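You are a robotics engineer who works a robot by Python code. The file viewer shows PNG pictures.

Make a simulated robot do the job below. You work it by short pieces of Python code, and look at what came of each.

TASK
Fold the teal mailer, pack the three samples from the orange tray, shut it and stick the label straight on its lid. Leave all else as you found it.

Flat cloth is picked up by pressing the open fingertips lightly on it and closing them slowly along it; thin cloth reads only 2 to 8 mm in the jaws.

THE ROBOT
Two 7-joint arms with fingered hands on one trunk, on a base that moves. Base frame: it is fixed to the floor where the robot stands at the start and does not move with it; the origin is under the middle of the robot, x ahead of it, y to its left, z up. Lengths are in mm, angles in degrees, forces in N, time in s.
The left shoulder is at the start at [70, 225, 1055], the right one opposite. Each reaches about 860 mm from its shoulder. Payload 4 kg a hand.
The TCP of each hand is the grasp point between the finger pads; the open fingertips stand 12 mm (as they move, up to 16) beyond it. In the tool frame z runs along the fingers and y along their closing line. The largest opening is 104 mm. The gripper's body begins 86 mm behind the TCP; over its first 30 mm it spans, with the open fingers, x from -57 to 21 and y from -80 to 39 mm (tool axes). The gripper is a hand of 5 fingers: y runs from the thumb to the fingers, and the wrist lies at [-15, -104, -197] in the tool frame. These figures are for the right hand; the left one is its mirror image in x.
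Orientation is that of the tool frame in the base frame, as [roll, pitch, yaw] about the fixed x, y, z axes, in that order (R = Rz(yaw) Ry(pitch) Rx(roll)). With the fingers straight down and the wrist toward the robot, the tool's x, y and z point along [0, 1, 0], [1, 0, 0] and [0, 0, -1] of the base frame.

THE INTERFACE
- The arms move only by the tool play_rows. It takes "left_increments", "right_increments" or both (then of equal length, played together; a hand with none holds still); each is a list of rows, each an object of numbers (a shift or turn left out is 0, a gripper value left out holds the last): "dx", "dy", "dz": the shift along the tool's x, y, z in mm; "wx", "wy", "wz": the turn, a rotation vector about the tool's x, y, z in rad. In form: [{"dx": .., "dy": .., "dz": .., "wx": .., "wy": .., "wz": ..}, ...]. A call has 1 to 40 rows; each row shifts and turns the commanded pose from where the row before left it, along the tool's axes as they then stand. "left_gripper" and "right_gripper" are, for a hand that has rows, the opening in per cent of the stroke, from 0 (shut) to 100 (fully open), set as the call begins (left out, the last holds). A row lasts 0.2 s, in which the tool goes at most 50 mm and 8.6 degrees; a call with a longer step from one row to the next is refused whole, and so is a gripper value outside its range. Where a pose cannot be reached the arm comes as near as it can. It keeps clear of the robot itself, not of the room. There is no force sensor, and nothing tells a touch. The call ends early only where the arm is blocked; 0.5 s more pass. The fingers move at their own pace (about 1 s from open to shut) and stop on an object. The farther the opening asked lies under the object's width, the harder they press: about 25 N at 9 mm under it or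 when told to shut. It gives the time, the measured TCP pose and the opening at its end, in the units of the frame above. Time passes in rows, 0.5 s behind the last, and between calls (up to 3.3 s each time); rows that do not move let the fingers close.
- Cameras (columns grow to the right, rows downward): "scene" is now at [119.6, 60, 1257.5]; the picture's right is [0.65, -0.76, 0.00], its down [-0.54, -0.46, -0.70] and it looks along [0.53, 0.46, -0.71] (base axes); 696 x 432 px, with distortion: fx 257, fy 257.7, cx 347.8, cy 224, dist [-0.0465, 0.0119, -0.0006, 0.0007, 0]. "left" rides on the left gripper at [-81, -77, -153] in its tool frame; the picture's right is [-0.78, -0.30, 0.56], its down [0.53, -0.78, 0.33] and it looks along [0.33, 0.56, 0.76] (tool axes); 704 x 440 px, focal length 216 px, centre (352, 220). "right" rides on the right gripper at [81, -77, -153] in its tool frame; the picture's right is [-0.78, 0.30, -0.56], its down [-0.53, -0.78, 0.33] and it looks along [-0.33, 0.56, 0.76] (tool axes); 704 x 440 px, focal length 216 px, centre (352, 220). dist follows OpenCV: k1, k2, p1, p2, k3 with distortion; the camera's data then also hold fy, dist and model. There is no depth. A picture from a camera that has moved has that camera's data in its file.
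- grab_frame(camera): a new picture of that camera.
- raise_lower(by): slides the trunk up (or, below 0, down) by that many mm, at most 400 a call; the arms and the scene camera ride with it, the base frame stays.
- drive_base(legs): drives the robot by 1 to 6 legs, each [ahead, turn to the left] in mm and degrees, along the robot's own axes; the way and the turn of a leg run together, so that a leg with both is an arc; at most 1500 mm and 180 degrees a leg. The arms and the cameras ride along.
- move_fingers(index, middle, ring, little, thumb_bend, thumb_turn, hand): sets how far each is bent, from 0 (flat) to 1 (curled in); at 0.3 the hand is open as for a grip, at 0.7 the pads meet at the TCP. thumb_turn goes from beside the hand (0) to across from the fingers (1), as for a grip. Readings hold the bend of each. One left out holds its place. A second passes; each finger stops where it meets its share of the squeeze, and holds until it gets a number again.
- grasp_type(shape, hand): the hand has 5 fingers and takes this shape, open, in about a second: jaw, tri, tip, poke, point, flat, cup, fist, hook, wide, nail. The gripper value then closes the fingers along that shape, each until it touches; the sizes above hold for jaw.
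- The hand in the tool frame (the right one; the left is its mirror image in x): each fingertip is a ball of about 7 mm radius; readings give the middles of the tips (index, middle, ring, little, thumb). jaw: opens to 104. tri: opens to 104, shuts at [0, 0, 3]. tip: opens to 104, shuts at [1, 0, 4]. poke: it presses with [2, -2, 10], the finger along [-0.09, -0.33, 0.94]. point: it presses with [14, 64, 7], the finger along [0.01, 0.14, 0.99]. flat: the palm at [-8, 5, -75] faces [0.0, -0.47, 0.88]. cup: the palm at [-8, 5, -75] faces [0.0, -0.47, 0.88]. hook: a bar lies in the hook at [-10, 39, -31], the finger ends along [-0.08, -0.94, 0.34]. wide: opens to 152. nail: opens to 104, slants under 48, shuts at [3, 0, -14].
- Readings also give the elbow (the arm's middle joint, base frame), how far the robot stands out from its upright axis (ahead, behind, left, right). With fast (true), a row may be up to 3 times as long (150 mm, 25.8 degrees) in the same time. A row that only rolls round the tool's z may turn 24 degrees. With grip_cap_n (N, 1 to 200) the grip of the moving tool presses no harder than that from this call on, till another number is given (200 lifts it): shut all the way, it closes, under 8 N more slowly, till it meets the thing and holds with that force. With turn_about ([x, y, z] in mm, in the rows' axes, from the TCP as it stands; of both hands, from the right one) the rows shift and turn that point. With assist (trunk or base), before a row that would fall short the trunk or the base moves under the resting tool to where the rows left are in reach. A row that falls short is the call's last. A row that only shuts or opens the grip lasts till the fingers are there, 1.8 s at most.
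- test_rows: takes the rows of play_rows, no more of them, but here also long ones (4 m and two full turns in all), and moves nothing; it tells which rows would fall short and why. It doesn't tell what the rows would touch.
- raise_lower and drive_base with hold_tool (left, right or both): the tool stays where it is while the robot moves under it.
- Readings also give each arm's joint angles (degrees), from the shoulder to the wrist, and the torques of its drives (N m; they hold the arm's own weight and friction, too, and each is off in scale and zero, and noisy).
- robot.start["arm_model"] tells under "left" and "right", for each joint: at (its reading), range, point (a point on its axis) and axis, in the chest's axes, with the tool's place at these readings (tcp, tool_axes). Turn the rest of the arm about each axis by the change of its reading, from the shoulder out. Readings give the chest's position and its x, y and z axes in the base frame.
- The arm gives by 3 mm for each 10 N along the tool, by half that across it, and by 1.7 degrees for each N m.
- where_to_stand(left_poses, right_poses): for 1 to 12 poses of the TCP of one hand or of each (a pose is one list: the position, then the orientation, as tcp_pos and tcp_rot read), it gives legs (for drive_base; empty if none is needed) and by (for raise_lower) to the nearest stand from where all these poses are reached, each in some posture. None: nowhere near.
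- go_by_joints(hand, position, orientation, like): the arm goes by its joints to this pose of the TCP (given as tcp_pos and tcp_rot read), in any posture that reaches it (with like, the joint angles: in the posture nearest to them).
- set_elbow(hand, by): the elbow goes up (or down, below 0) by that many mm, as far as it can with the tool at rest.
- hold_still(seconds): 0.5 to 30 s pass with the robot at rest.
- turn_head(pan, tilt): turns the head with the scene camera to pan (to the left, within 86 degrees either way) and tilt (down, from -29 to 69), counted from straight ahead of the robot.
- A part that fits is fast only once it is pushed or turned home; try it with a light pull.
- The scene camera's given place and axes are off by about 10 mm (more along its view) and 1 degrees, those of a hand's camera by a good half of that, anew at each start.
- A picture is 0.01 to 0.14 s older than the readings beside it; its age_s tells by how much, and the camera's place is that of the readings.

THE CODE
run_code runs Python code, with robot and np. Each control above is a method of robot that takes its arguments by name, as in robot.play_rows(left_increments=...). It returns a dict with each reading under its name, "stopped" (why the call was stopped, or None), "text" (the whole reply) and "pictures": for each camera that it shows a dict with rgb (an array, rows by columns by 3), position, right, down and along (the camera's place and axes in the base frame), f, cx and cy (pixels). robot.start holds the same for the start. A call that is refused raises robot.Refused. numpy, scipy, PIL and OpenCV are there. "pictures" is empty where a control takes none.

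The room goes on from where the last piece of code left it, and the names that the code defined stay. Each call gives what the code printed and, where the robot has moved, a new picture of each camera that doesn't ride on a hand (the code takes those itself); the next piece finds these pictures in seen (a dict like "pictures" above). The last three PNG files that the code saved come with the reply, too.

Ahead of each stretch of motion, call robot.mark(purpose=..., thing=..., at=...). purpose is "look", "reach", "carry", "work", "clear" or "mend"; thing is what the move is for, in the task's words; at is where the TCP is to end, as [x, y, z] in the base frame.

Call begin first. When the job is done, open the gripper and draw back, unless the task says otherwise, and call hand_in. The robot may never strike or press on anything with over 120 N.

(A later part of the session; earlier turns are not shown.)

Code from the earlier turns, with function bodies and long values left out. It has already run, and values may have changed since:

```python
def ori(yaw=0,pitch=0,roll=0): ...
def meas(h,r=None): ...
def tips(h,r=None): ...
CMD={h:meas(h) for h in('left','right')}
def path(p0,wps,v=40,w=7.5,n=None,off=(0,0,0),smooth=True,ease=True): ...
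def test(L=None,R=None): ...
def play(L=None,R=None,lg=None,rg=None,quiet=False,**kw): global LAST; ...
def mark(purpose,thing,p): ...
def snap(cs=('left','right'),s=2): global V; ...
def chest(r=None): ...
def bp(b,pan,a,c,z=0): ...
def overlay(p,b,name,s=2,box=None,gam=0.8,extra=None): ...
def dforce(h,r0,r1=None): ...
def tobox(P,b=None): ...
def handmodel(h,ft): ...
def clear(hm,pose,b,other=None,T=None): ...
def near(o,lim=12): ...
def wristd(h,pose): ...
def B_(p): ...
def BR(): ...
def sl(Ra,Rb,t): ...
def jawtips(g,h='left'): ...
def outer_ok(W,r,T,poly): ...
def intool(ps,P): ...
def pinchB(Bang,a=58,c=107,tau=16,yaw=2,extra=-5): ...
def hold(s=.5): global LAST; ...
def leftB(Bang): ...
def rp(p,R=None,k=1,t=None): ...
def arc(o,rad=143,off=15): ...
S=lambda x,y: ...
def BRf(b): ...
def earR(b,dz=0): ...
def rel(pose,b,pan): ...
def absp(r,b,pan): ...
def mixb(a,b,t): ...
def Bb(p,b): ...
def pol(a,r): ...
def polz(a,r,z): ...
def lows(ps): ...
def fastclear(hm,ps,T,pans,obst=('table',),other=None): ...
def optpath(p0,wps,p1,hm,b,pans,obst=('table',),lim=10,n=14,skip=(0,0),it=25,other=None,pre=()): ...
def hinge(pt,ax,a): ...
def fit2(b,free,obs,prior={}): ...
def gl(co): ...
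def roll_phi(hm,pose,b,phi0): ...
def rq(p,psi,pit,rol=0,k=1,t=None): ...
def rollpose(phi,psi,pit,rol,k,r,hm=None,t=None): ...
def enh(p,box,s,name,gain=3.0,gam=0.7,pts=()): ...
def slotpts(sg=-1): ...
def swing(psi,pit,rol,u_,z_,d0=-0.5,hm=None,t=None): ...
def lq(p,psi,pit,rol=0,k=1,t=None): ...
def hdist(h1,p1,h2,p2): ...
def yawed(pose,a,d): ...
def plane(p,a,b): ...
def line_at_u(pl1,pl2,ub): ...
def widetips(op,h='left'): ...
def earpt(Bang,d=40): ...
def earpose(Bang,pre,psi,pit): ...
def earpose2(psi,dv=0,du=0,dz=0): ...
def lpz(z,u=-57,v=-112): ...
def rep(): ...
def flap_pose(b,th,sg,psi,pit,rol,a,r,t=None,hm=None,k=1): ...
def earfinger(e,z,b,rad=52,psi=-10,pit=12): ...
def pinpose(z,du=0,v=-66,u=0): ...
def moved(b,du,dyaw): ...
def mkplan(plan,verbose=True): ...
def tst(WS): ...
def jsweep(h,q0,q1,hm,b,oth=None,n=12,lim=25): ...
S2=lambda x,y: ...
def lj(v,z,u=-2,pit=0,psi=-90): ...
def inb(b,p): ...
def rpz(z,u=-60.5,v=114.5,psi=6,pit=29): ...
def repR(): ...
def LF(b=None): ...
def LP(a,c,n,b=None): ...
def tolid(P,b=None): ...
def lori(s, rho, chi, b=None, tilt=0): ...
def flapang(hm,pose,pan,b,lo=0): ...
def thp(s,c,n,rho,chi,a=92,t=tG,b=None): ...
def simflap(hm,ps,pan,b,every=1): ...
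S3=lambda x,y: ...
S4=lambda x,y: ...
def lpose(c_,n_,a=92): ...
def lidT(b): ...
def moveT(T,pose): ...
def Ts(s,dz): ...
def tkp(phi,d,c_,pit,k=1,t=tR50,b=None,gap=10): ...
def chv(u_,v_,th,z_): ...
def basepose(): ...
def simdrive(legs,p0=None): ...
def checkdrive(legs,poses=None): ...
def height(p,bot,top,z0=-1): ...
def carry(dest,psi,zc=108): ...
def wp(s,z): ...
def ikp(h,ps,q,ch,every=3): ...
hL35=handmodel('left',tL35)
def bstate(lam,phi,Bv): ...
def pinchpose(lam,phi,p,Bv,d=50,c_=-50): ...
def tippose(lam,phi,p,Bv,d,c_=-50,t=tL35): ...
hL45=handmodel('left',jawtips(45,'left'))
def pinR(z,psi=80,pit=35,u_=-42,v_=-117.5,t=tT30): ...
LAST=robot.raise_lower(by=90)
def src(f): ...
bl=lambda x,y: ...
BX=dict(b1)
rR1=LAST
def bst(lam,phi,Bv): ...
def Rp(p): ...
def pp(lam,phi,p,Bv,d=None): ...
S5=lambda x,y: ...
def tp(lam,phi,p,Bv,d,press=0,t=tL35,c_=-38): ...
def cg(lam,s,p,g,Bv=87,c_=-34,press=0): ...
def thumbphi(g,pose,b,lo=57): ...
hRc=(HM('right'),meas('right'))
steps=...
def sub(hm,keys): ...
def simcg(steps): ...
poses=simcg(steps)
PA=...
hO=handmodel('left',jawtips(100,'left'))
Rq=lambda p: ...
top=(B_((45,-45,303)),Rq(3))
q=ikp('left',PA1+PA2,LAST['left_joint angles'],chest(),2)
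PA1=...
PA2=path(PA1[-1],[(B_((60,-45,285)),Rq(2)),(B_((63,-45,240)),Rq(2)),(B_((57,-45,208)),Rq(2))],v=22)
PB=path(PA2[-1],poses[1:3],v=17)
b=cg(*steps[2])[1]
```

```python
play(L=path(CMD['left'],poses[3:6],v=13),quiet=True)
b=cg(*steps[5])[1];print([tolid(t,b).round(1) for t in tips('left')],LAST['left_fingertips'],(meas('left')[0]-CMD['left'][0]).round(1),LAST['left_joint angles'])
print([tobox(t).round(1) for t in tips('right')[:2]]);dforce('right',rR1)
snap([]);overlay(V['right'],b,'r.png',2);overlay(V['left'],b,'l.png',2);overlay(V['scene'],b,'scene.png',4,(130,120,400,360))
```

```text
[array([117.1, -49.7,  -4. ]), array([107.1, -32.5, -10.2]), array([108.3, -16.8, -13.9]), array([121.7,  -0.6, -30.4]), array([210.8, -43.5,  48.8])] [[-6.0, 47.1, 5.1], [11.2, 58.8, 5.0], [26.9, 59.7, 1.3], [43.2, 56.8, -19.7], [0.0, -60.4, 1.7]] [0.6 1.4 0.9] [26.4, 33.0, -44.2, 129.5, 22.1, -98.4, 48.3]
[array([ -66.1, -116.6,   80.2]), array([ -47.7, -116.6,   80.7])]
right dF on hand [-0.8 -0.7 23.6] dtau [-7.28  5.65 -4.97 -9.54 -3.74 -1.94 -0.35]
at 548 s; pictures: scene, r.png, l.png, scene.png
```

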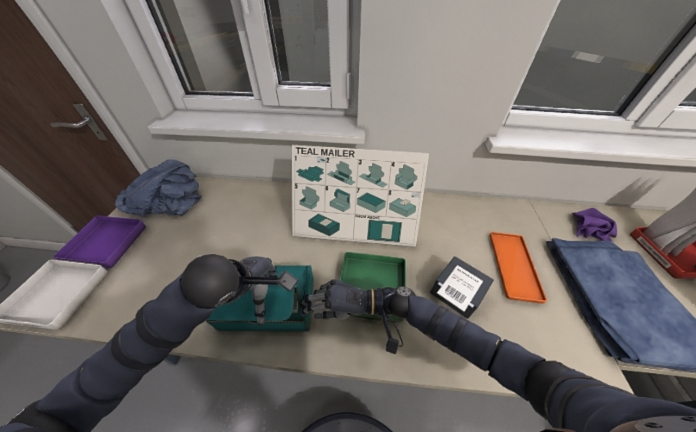

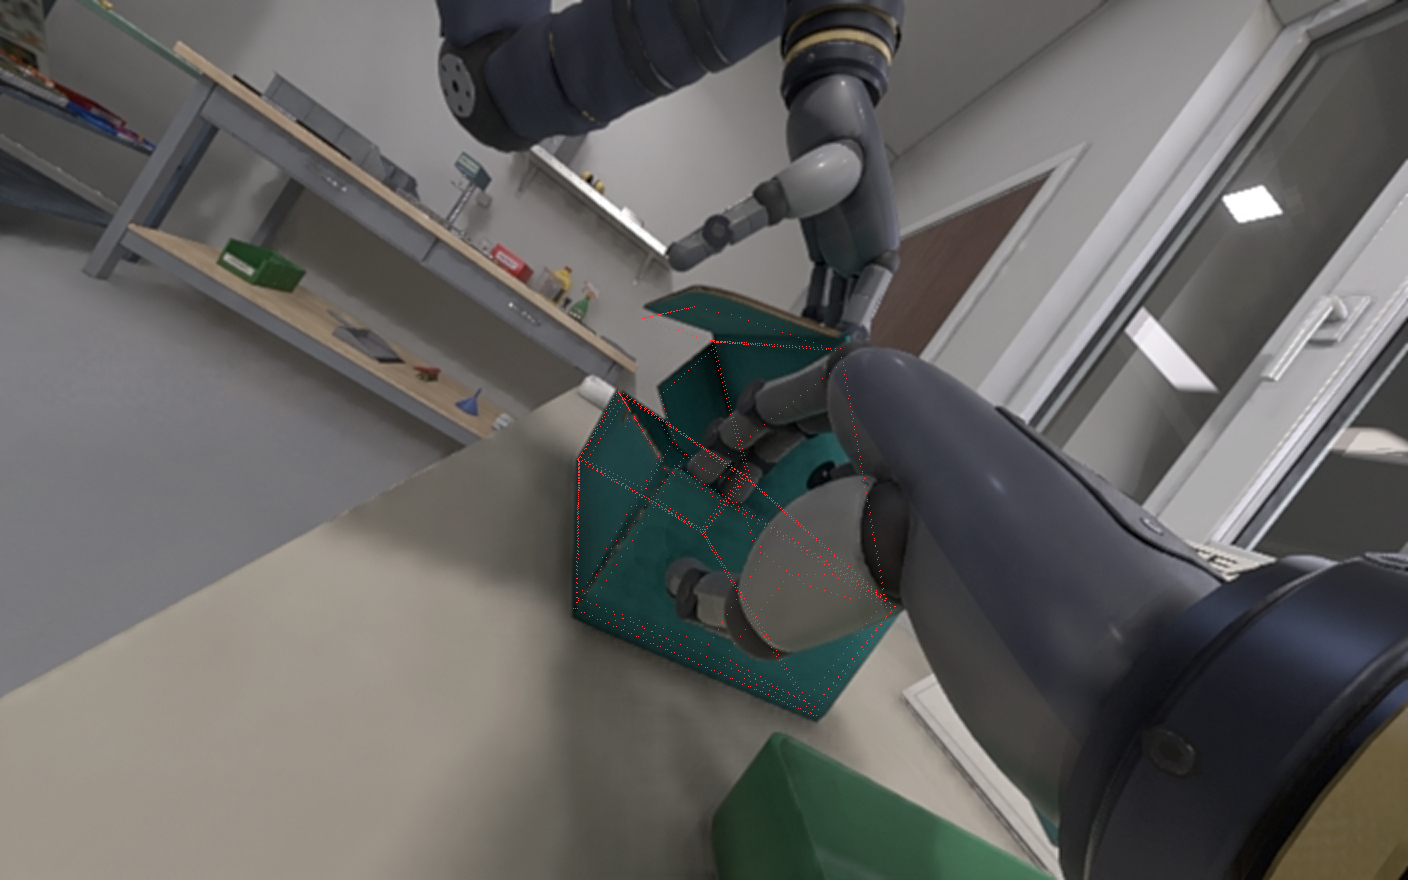

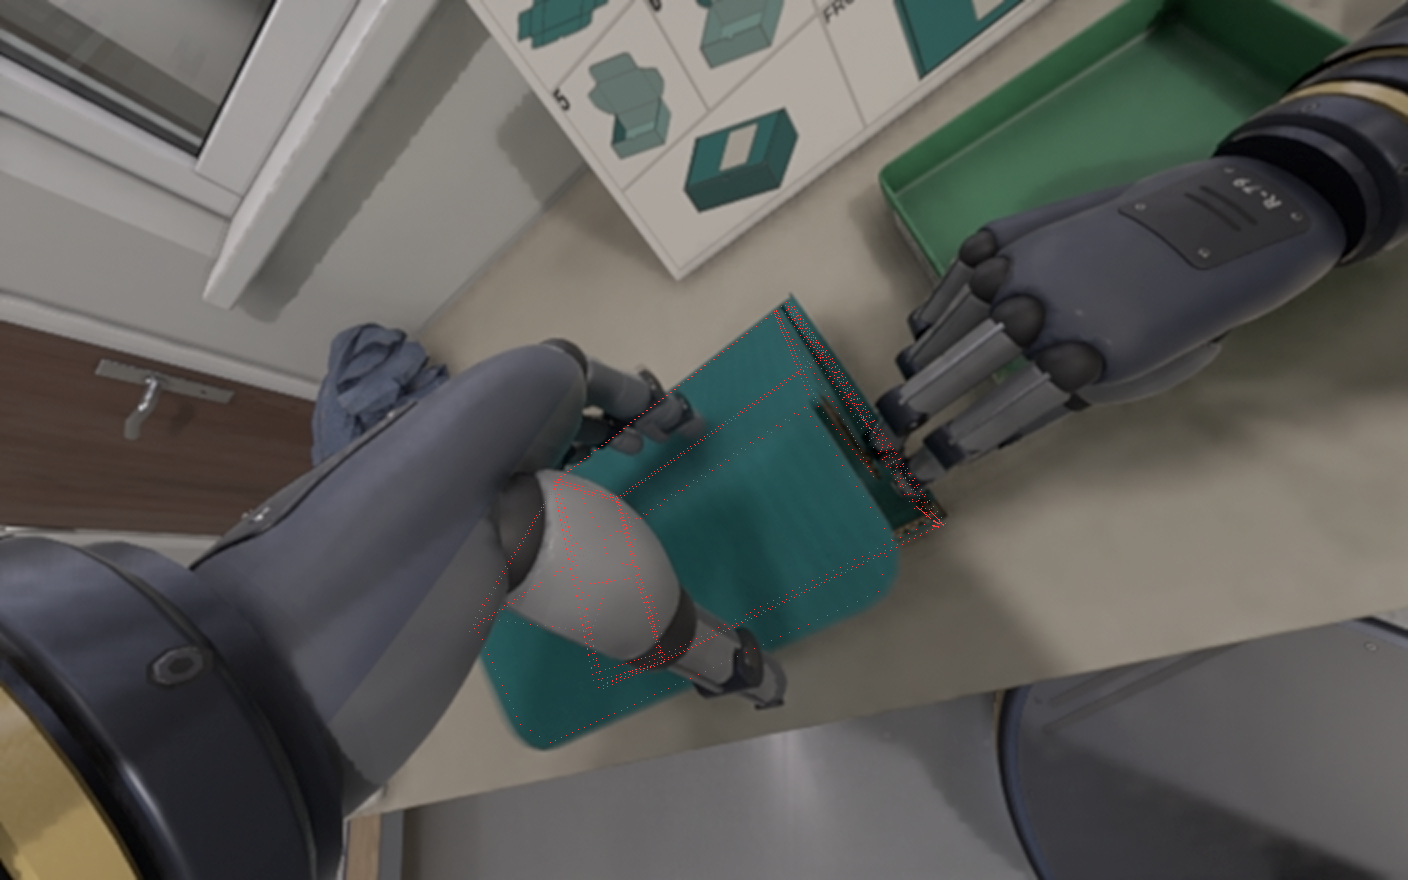

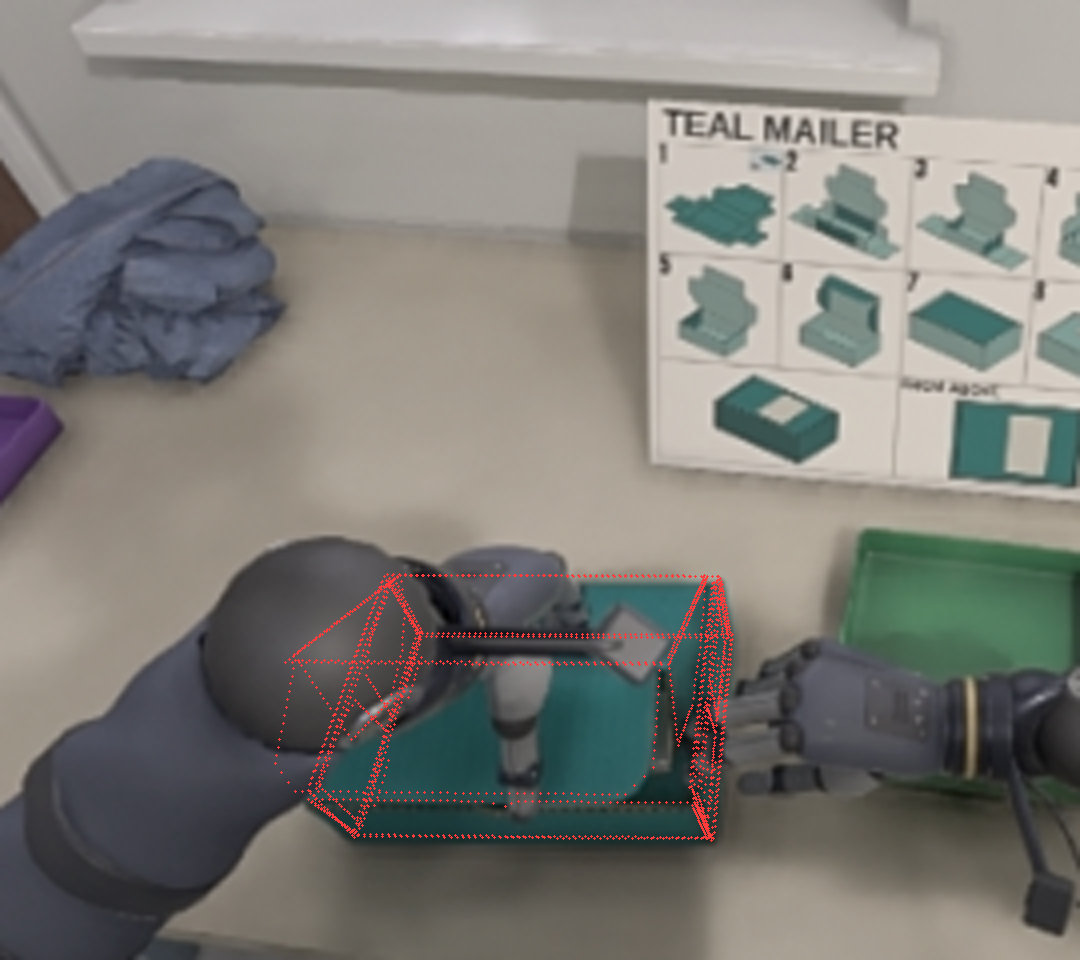

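```python
snap([])
enh(V['right'],(290,110,450,250),7,'a.png',1.8)
enh(V['left'],(220,130,500,400),4,'b.png',2.2)
enh(V['scene'],(195,250,335,340),8,'c.png',2.2)
```

```text
at 550 s; pictures: a.png, b.png, c.png
```

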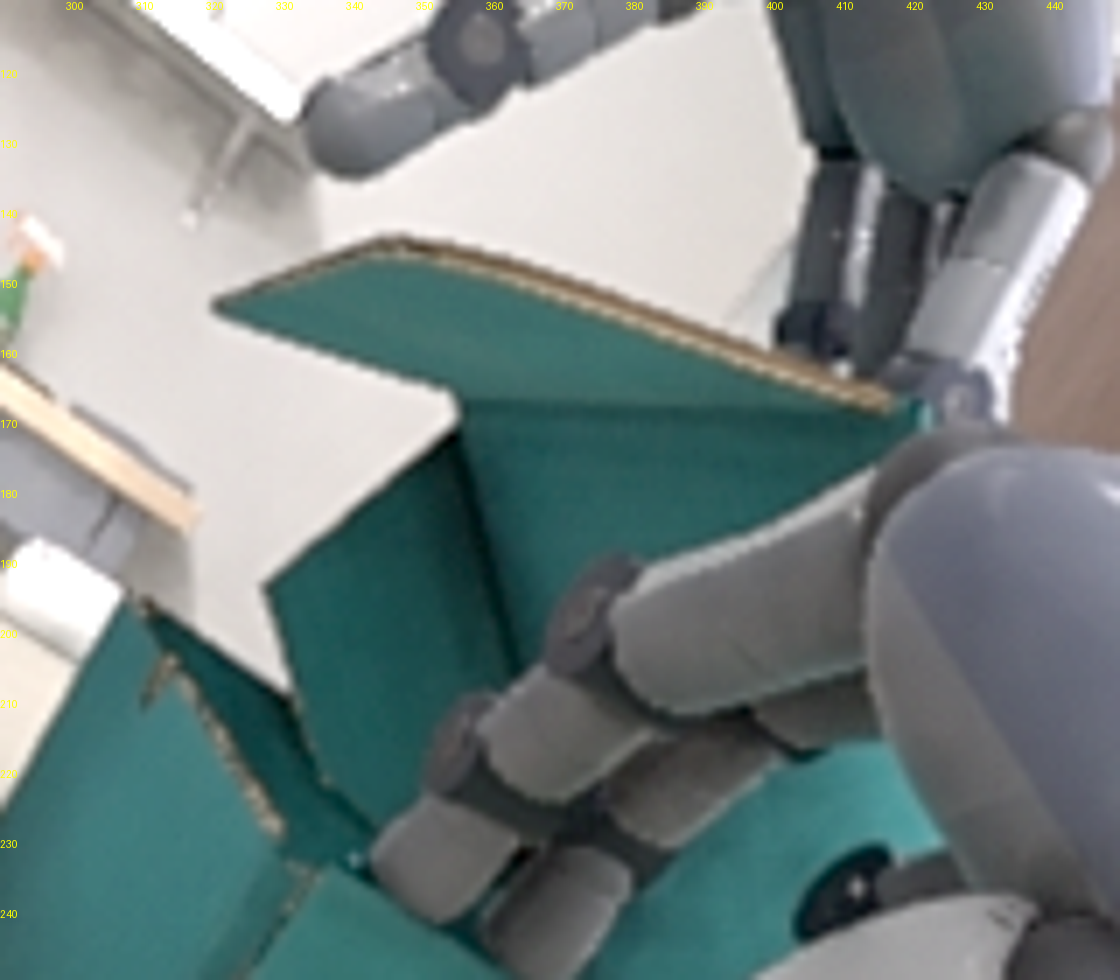

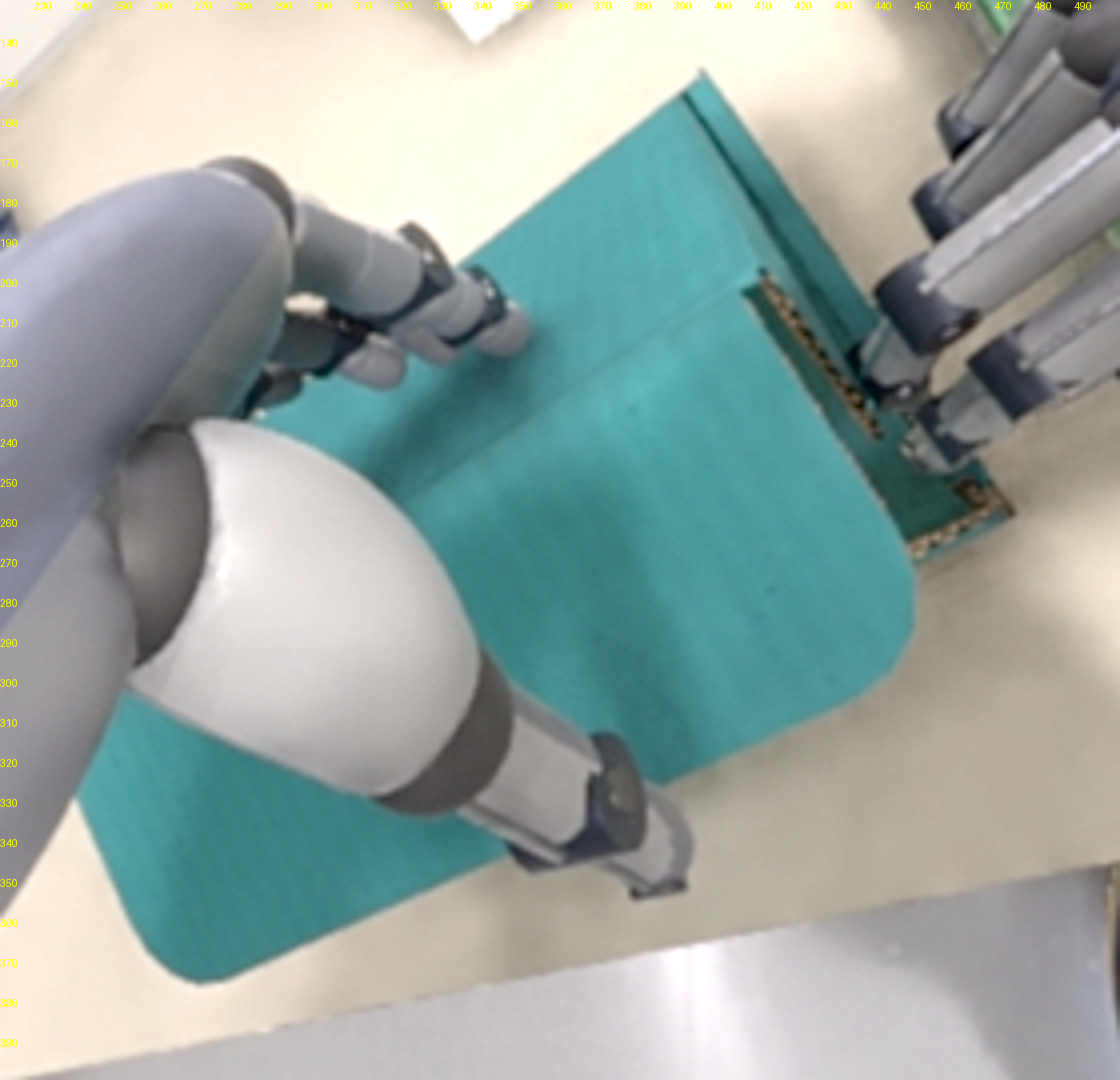

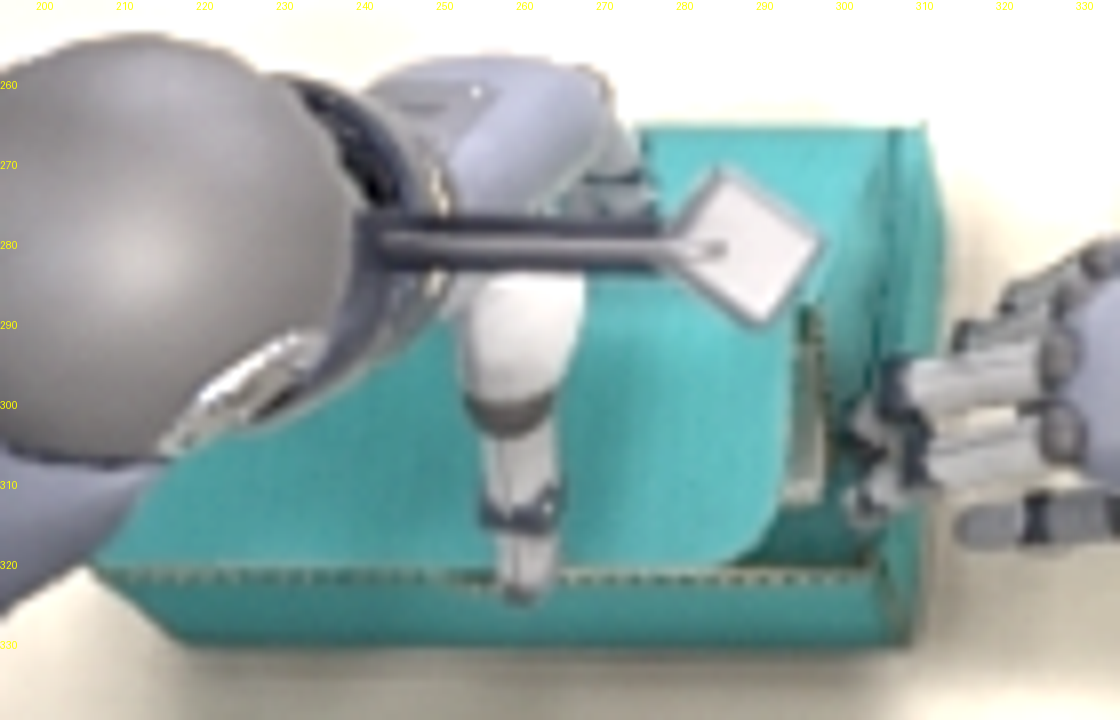

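```python
pr,pl_,sc=V['right'],V['left'],V['scene']
obs=[(pr,'lid',302,-109,-1.5,(421,167.5)),(pr,'tuck',372,-90,-1.5,(344,144.5)),(pr,'tuck',372,90,-1.5,(320,152.5)),(pr,'dL',271,176,-1.5,(327,193.3)),(pr,'lid',302,109,-1.5,(354.5,166.5)),(pr,'F',-152,-117,-1.5,(328.5,228)),(pr,'F',-152,117,-1.5,(308,194.5)),
(pl_,'lid',302,-109,-3,bl(409.5,196.5)),(pl_,'lid',153,-109,-3,bl(389.5,152)),(pl_,'dR',271,-176,-1.5,bl(439,238.5)),(pl_,'F',-152,-117,-1.5,bl(469,255)),(pl_,'oR',77,-197,-1.5,bl(394.5,146.5)),
(sc,'lid',153,-109,-3,(305.5+.75,265.3)),(sc,'lid',302,-109,-3,(296+.75,287.5)),(sc,'base',-78,120,-2,(217+.75,330)),(sc,'base',-78,-120,-2,(308+.75,330))]
b1=fit2(dict(BX,lid=56,tuck=52),['u','v','yaw','B','lid','tuck','dL','dR','F'],obs,{'B':(89,2),'yaw':(6.4,1),'F':(85,2)});print('lam',b1['lid']+b1['B']-90)
print([tolid(t,b1).round(1) for t in tips('left')])
overlay(pr,b1,'r.png',2);overlay(pl_,b1,'l.png',2)
```

```text
{'u': 43.8, 'v': -255.7, 'yaw': 6.7, 'B': 91.6, 'lid': 50.2, 'tuck': 57.4, 'dL': 103.6, 'dR': 93.8, 'F': 85.2} res [1.4 1.3 1.4 0.1 0.6 2.2 0.8 0.2 0.6 0.4 1.8 1.8 0.9 1.8 0.3 0.2]
lam 51.80000000000001
[array([111.8, -48.6,  -5.6]), array([101.9, -31.5, -12.1]), array([103.1, -15.8, -15.8]), array([116.7,   0.4, -32.1]), array([204.4, -41.9,  49.1])]
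at 550 s; pictures: r.png, l.png
```

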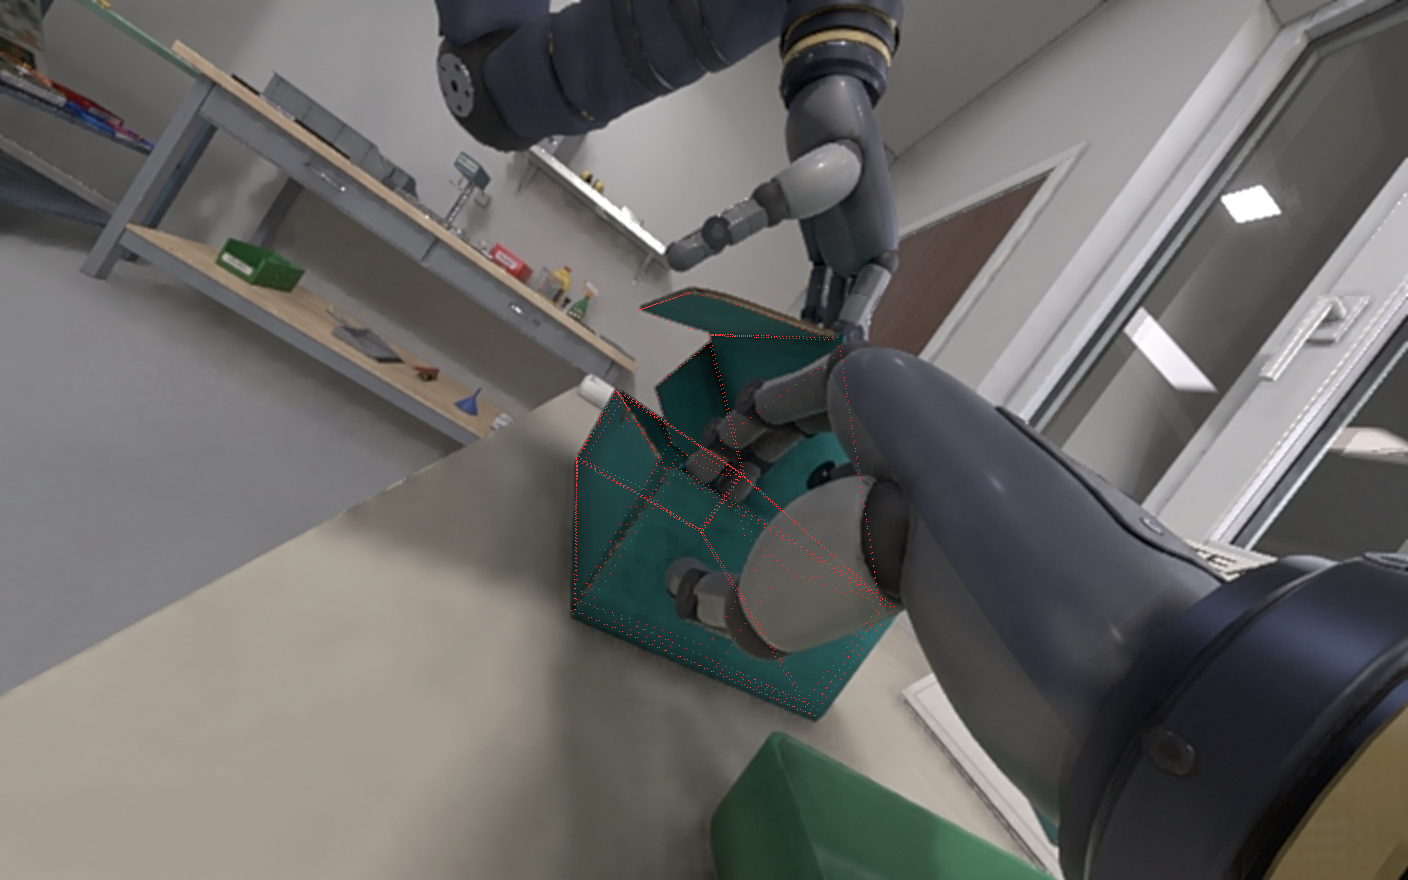

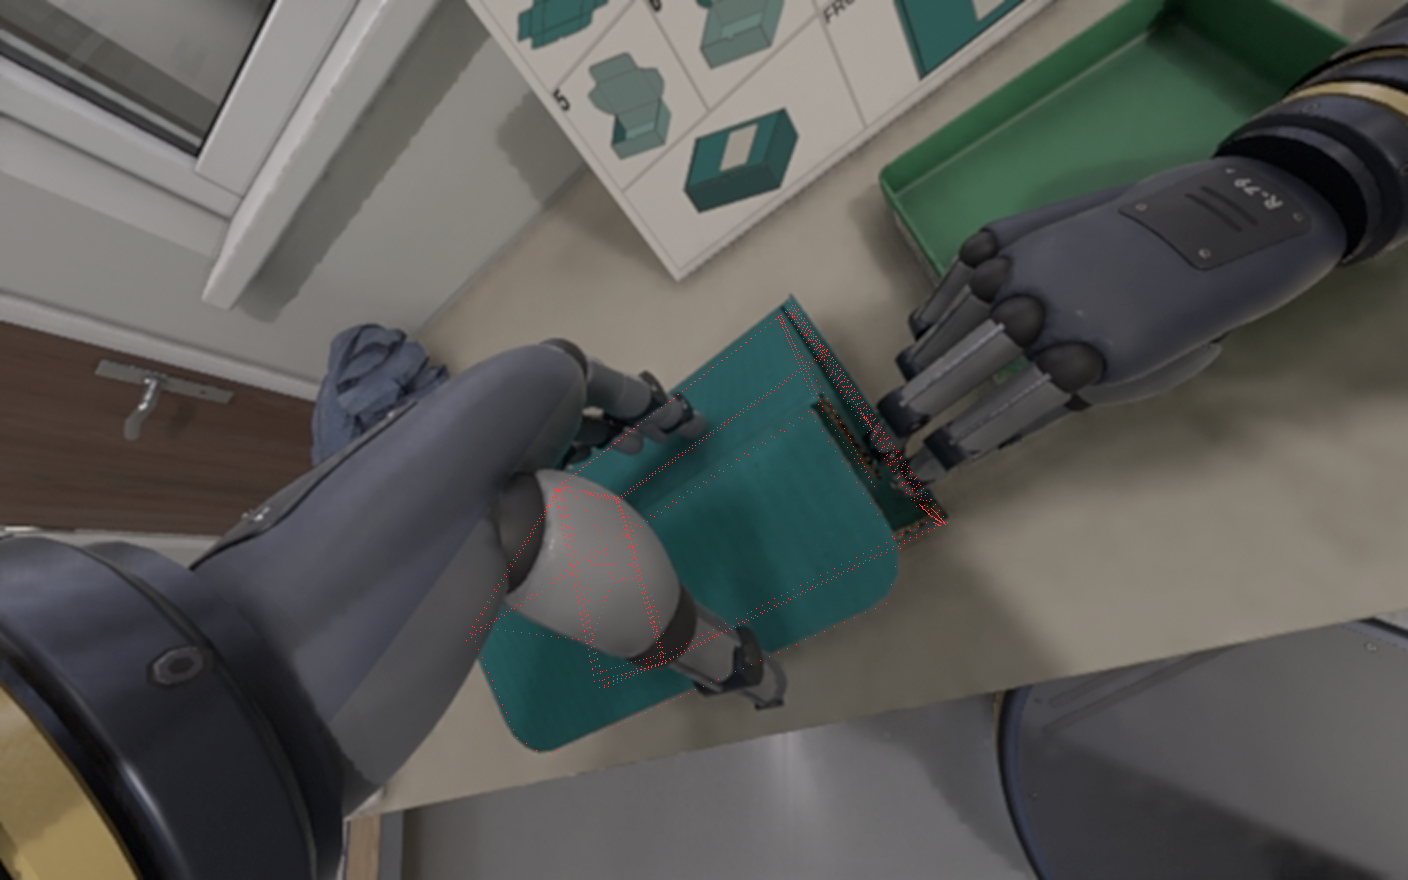

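```python
BX.update(u=44.,v=-255.3,yaw=6.6,F=85.,dR=93.)
steps2=[(54,45,-5,78,91,-33),(55,45,5,64,90,-33),(56,45,15,53,89,-33)]
po2=simcg(steps2)
play(L=path(CMD['left'],[po2[0]],n=2),lg=76,quiet=True)
b=cg(*steps2[0])[1];print([tolid(t,b).round(1) for t in tips('left')],LAST['left_fingertips'])
play(L=path(po2[0],po2[1:],n=4,ease=False),lg=52,quiet=True)
b=dict(cg(*steps2[2])[1],tuck=100);print([tolid(t,b).round(1) for t in tips('left')],LAST['left_fingertips'],LAST['left_opening'],(meas('left')[0]-CMD['left'][0]).round(1),LAST['left_joint angles'])
print([tobox(t).round(1) for t in tips('right')[:2]]);dforce('right',rR1)
snap([]);overlay(V['right'],b,'r.png',2);overlay(V['left'],b,'l.png',2);overlay(V['scene'],b,'scene.png',4,(130,120,400,360))
```

```text
(54, 45, -5, 78, 91, -33) phi (np.float64(57.0), 'thumbT', [204.0, -44.0, -12.0], 1.1) tcp [-51. -44. 151.] thumb [-100.  -44.  152.] tip [-111.   -0.  139.] wd 316 {'lid': (0.0, 'middleT')} {'tuck': (1.1, 'thumbT')}
(55, 45, 5, 64, 90, -33) phi (np.float64(79.0), 'thumbT', [195.0, -44.0, -11.0], 0.8) tcp [-45. -44. 142.] thumb [-85. -44. 135.] tip [-97.  -0. 113.] wd 303 {'lid': (0.0, 'middleT')} {'tuck': (0.8, 'thumbT')}
(56, 45, 15, 53, 89, -33) phi (np.float64(100.0), 'thumbT', [192.0, -44.0, -11.0], 0.5) tcp [-38. -44. 135.] thumb [-72. -44. 123.] tip [-76.   0.  95.] wd 301 {'lid': (0.0, 'middleT')} {'tuck': (0.5, 'thumbT')}
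[array([101.1, -50.9, -11. ]), array([ 98. , -33.7, -14.2]), array([105.4, -16.8, -14.8]), array([111.9,  -1.3, -27.6]), array([187.4, -44.9,  39.8])] [[-6.6, 50.8, 5.1], [10.6, 55.1, 4.0], [27.5, 49.2, -0.2], [43.1, 50.2, -14.5], [-0.2, -49.3, 4.4]]
[array([ 93.9, -49.5, -21.4]), array([ 91.2, -32.6, -25.7]), array([ 96.8, -15.8, -25.7]), array([107. ,  -0.2, -35.9]), array([157.9, -43. ,  50.5])] [[-6.2, 47.7, 4.7], [10.7, 52.8, 4.0], [27.5, 49.2, -0.2], [43.1, 50.2, -14.5], [0.6, -48.5, 3.8]] 93.9 [2.  0.8 1.3] [14.8, 37.8, -49.0, 131.5, -4.6, -76.6, 54.6]
[array([ -64.7, -116.6,   79.4]), array([ -48. , -116.5,   80.6])]
right dF on hand [ 0.  -1.4 24.1] dtau [-8.01  5.14 -5.09 -9.31 -3.87 -1.8  -0.33]
at 555 s; pictures: scene, r.png, l.png, scene.png
```

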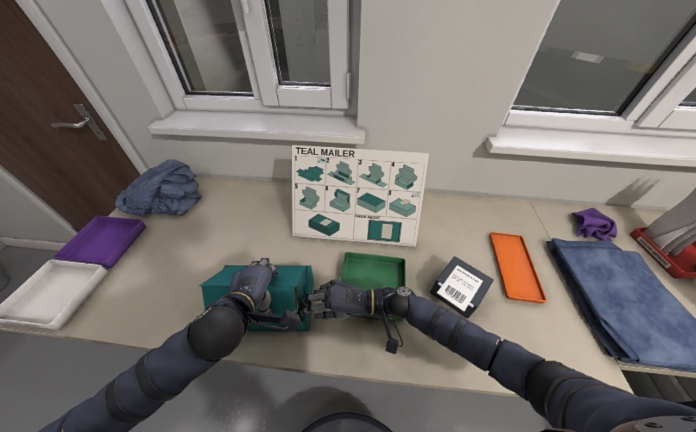

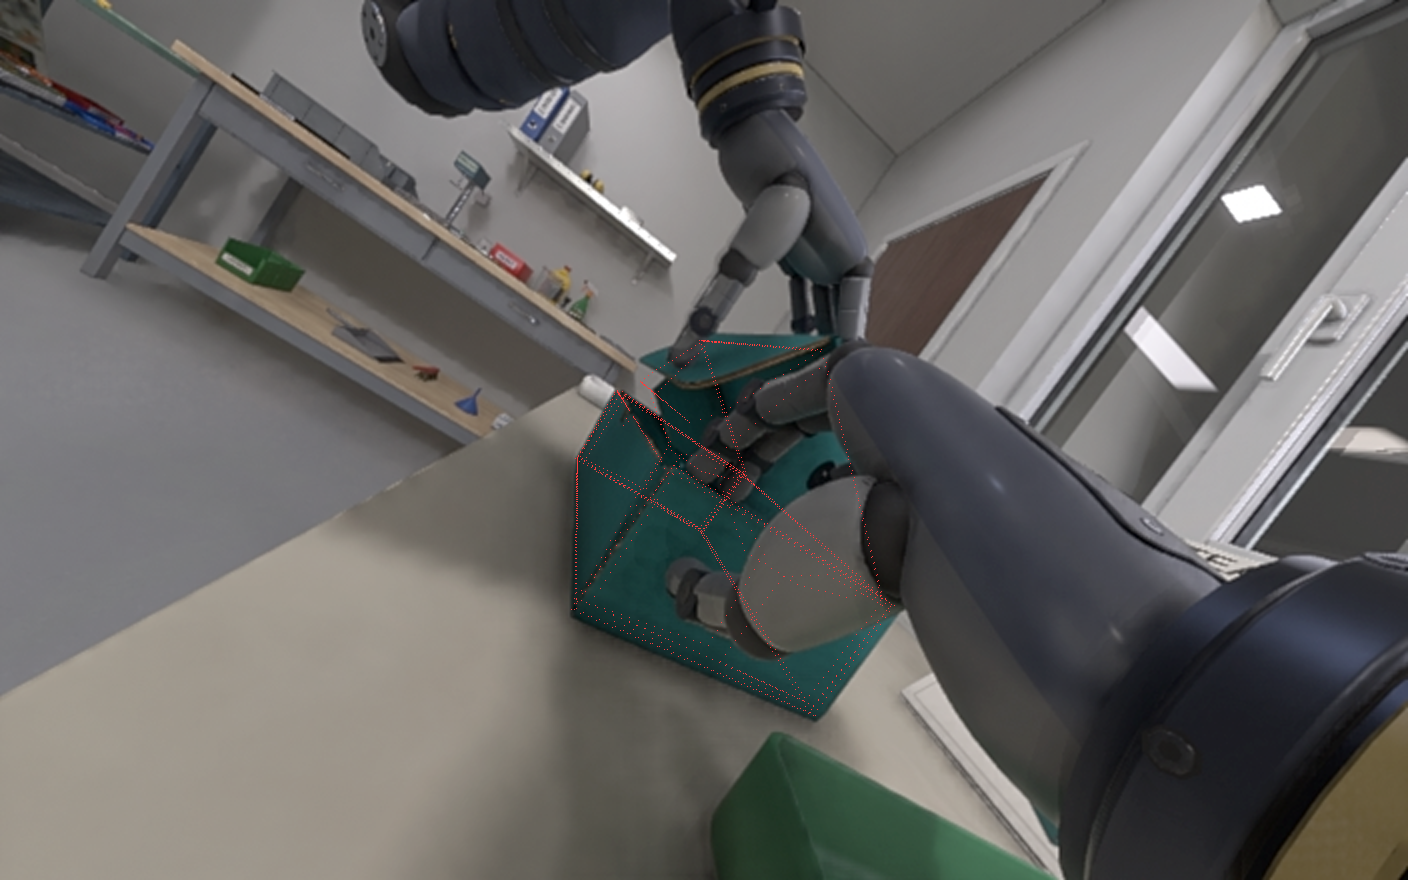

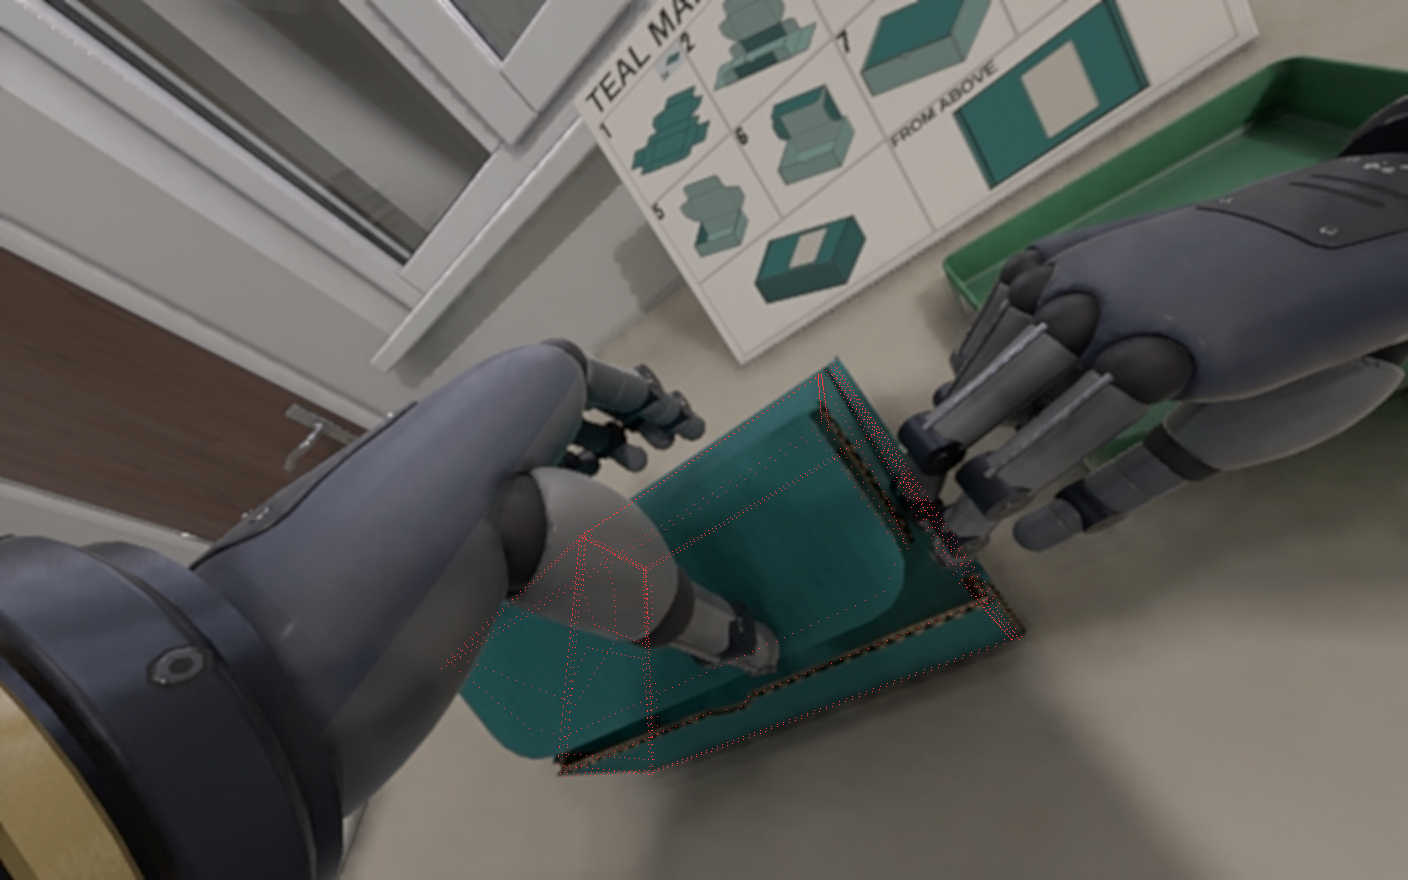

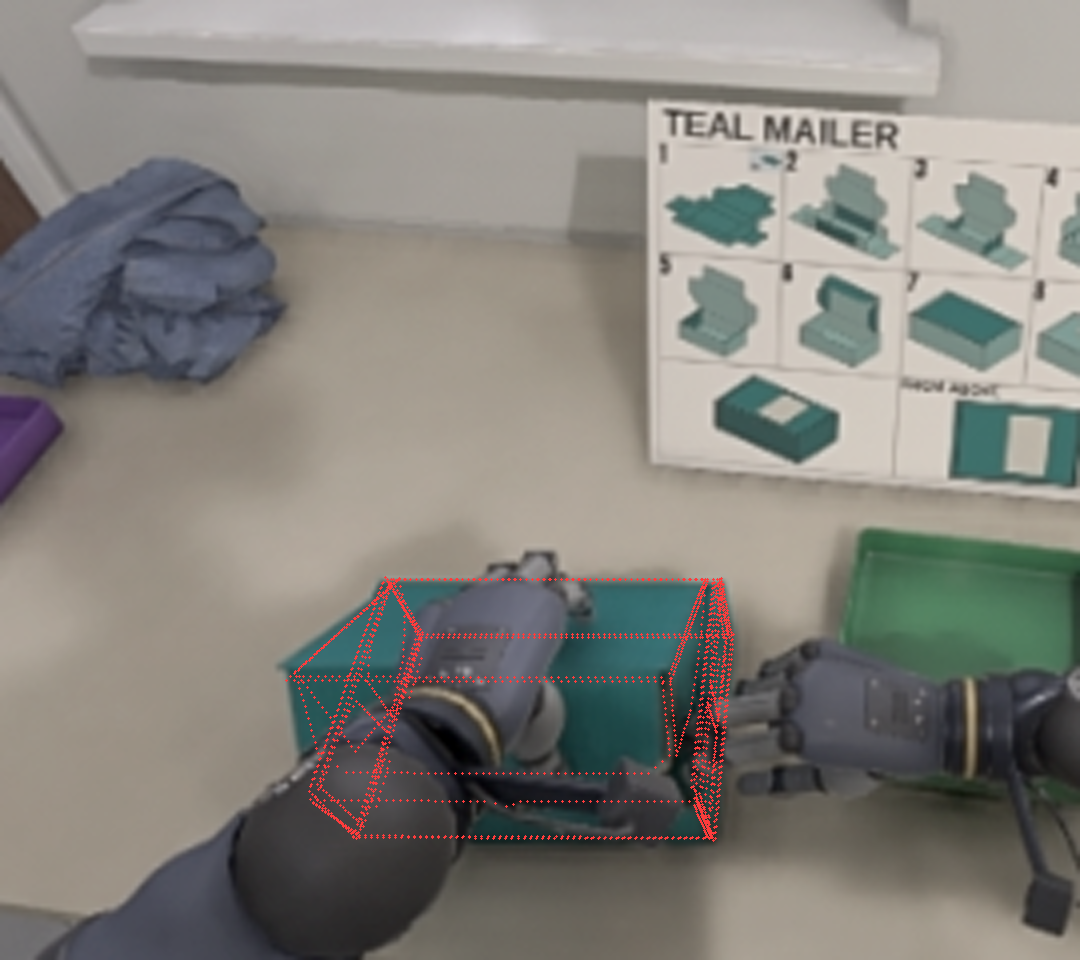

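```python
snap([])
enh(V['right'],(290,140,450,260),7,'a.png',1.8)
enh(V['left'],(215,160,535,400),4,'b.png',2.6)
enh(V['scene'],(195,250,335,340),8,'c.png',2.2)
```

```text
at 555 s; pictures: a.png, b.png, c.png
```

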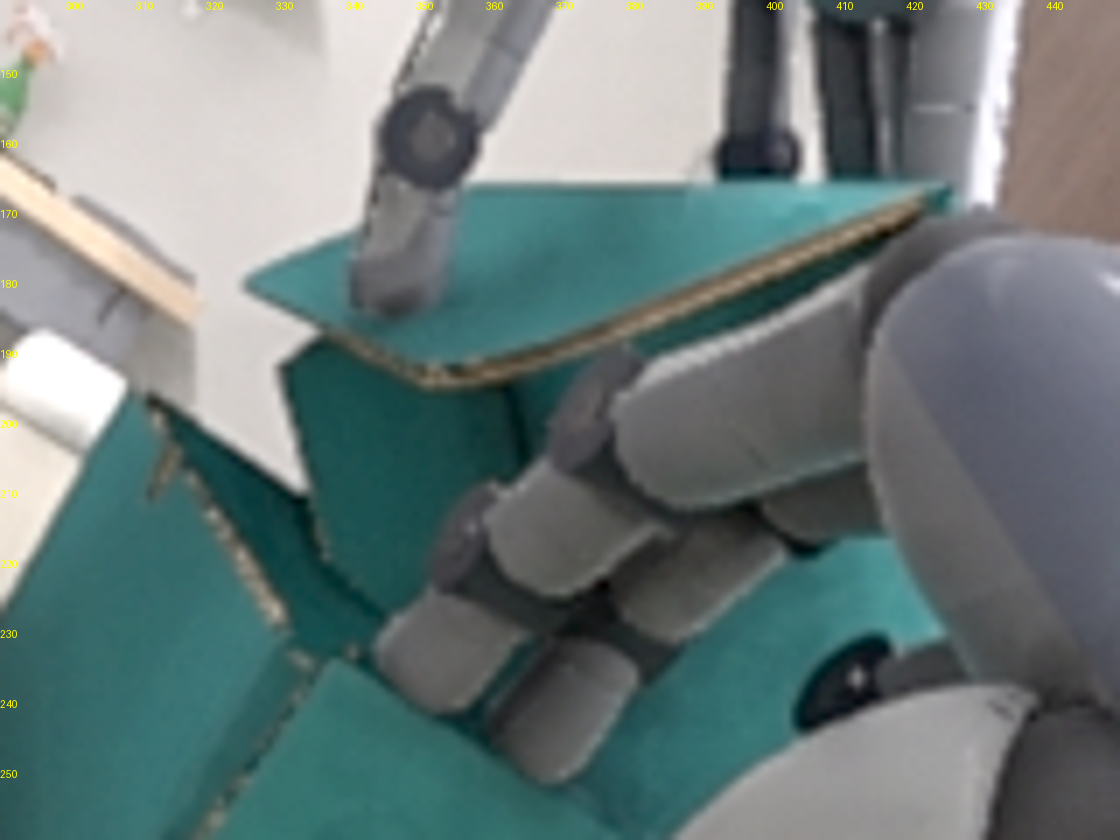

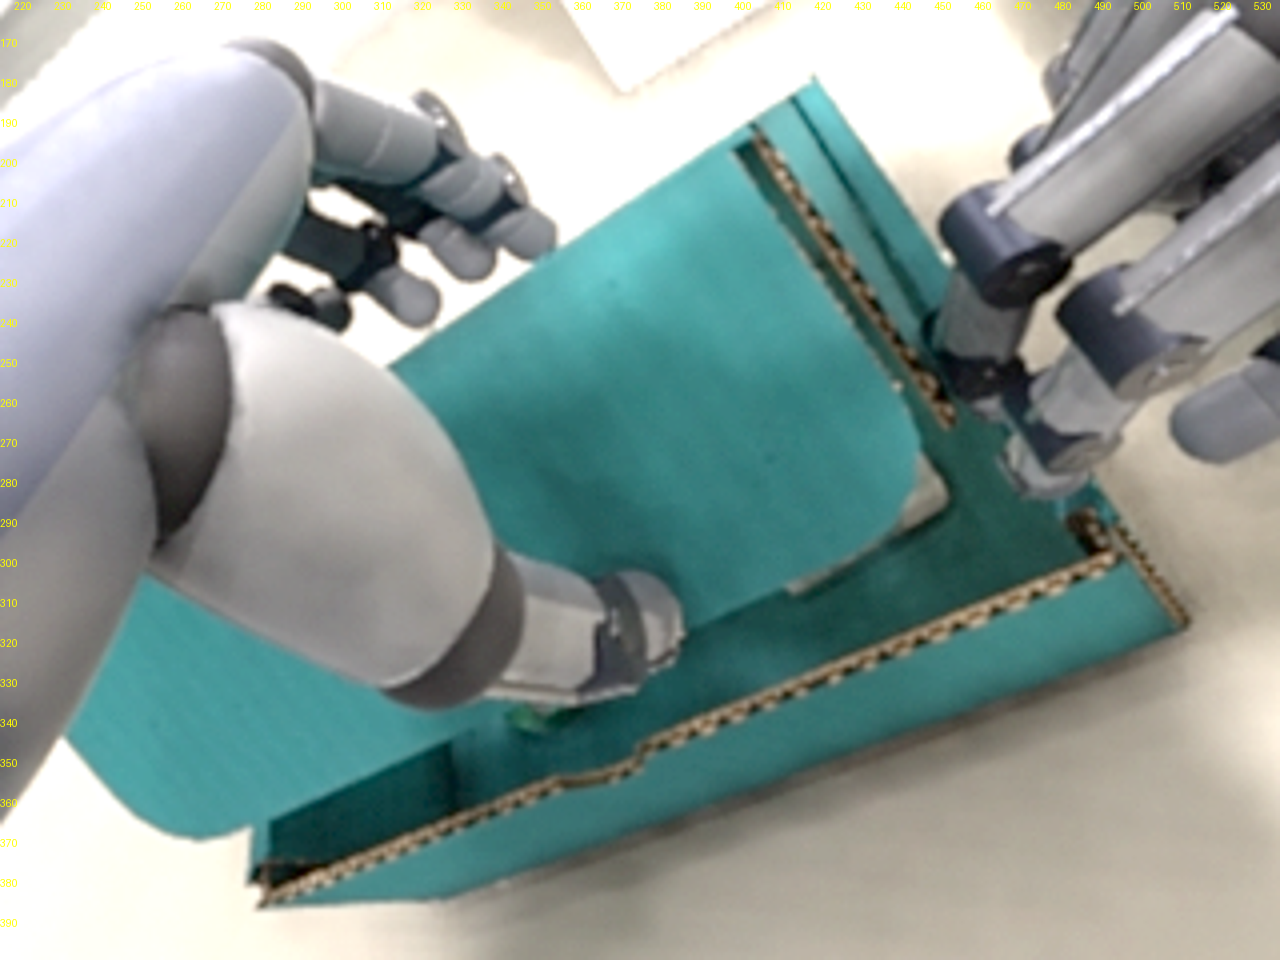

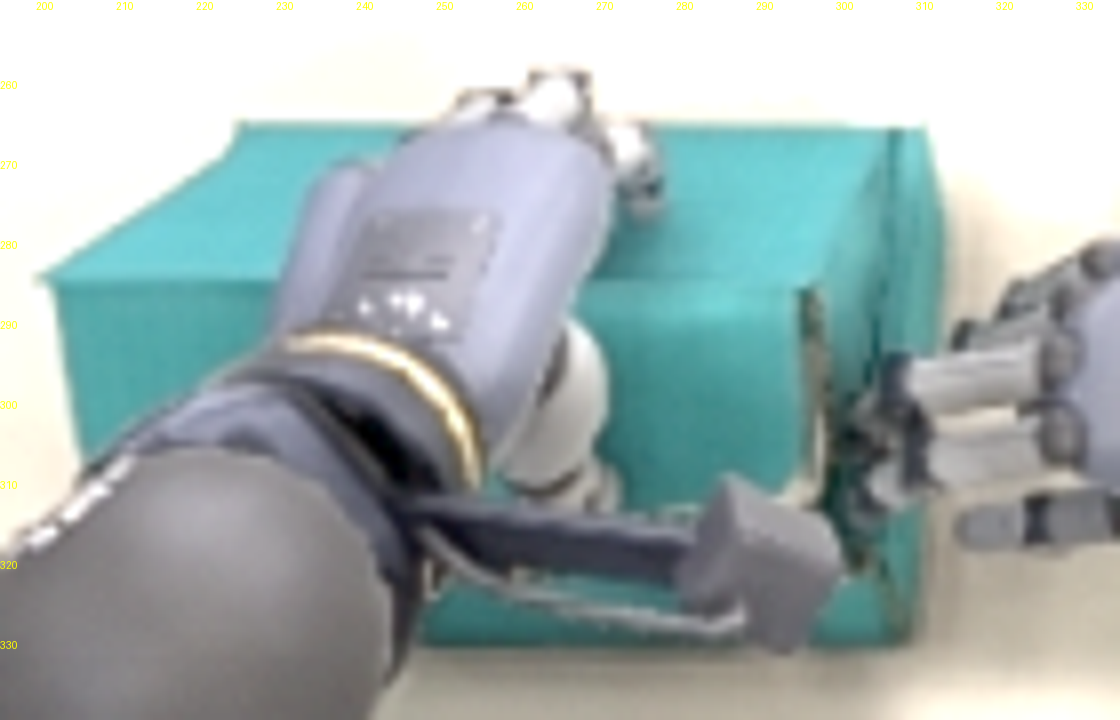

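```python
r=robot.test_rows(left_increments=[{'dx':0}]);print(r['text']);print([k for k in r.keys()])
pr,pl_,sc=V['right'],V['left'],V['scene']
obs=[(pr,'lid',302,-109,-2,(424.5,166)),(pr,'tuck',372,-90,-1.5,(348,192.3)),(pr,'tuck',372,90,-1.5,(324.5,180.3)),(pr,'dL',271,176,-1.5,(329.3,192.3)),(pr,'F',-152,-117,-1.5,(329.3,228.5)),(pr,'F',-152,117,-1.5,(309.5,195.5)),
(pl_,'lid',302,-109,-3,bl(402.5,189.5)),(pl_,'lid',153,-109,-3,bl(411.5,184)),(pl_,'dR',271,-176,-1.5,bl(451.5,266)),(pl_,'F',-152,-117,-1.5,bl(493,298)),(pl_,'F',-152,117,-1.5,bl(279.5,385.5)),(pl_,'oR',77,-197,-1.5,bl(417.5,178.5)),(pl_,'tuck',372,90,-3,bl(268,369)),
(sc,'lid',153,-109,-3,(305.5+.75,265.3)),(sc,'lid',302,-109,-3,(296+.75,285)),(sc,'lid',302,109,-3,(199+.75,284)),(sc,'base',-78,-120,-2,(308+.75,330))]
b1=fit2(dict(BX,B=90,lid=50,tuck=95),['u','v','yaw','B','lid','tuck','dL','dR','F'],obs,{'B':(89,2),'yaw':(6.6,1),'F':(85,2)});print('lam',b1['lid']+b1['B']-90)
overlay(pr,b1,'r.png',2);overlay(pl_,b1,'l.png',2)
```

```text
every row is in reach
left fingertips at the last pose, as now bent (base frame): [[717.0, 99.0, 927.0], [714.0, 116.0, 929.0], [702.0, 128.0, 931.0], [695.0, 142.0, 944.0], [639.0, 71.0, 907.0]]
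['stopped', 'text', 'every row is in reach', 'left fingertips at the last pose, as now bent (base frame)', 'pictures']
{'u': 43.2, 'v': -255.7, 'yaw': 6.4, 'B': 91.4, 'lid': 48.7, 'tuck': 97.1, 'dL': 105.2, 'dR': 93.3, 'F': 85.9} res [1.1 2.6 1.  0.1 1.4 1.5 1.8 0.3 0.1 1.1 2.  1.5 1.2 0.7 0.9 0.4 0.6]
lam 50.10000000000002
at 555 s; pictures: scene, r.png, l.png
```

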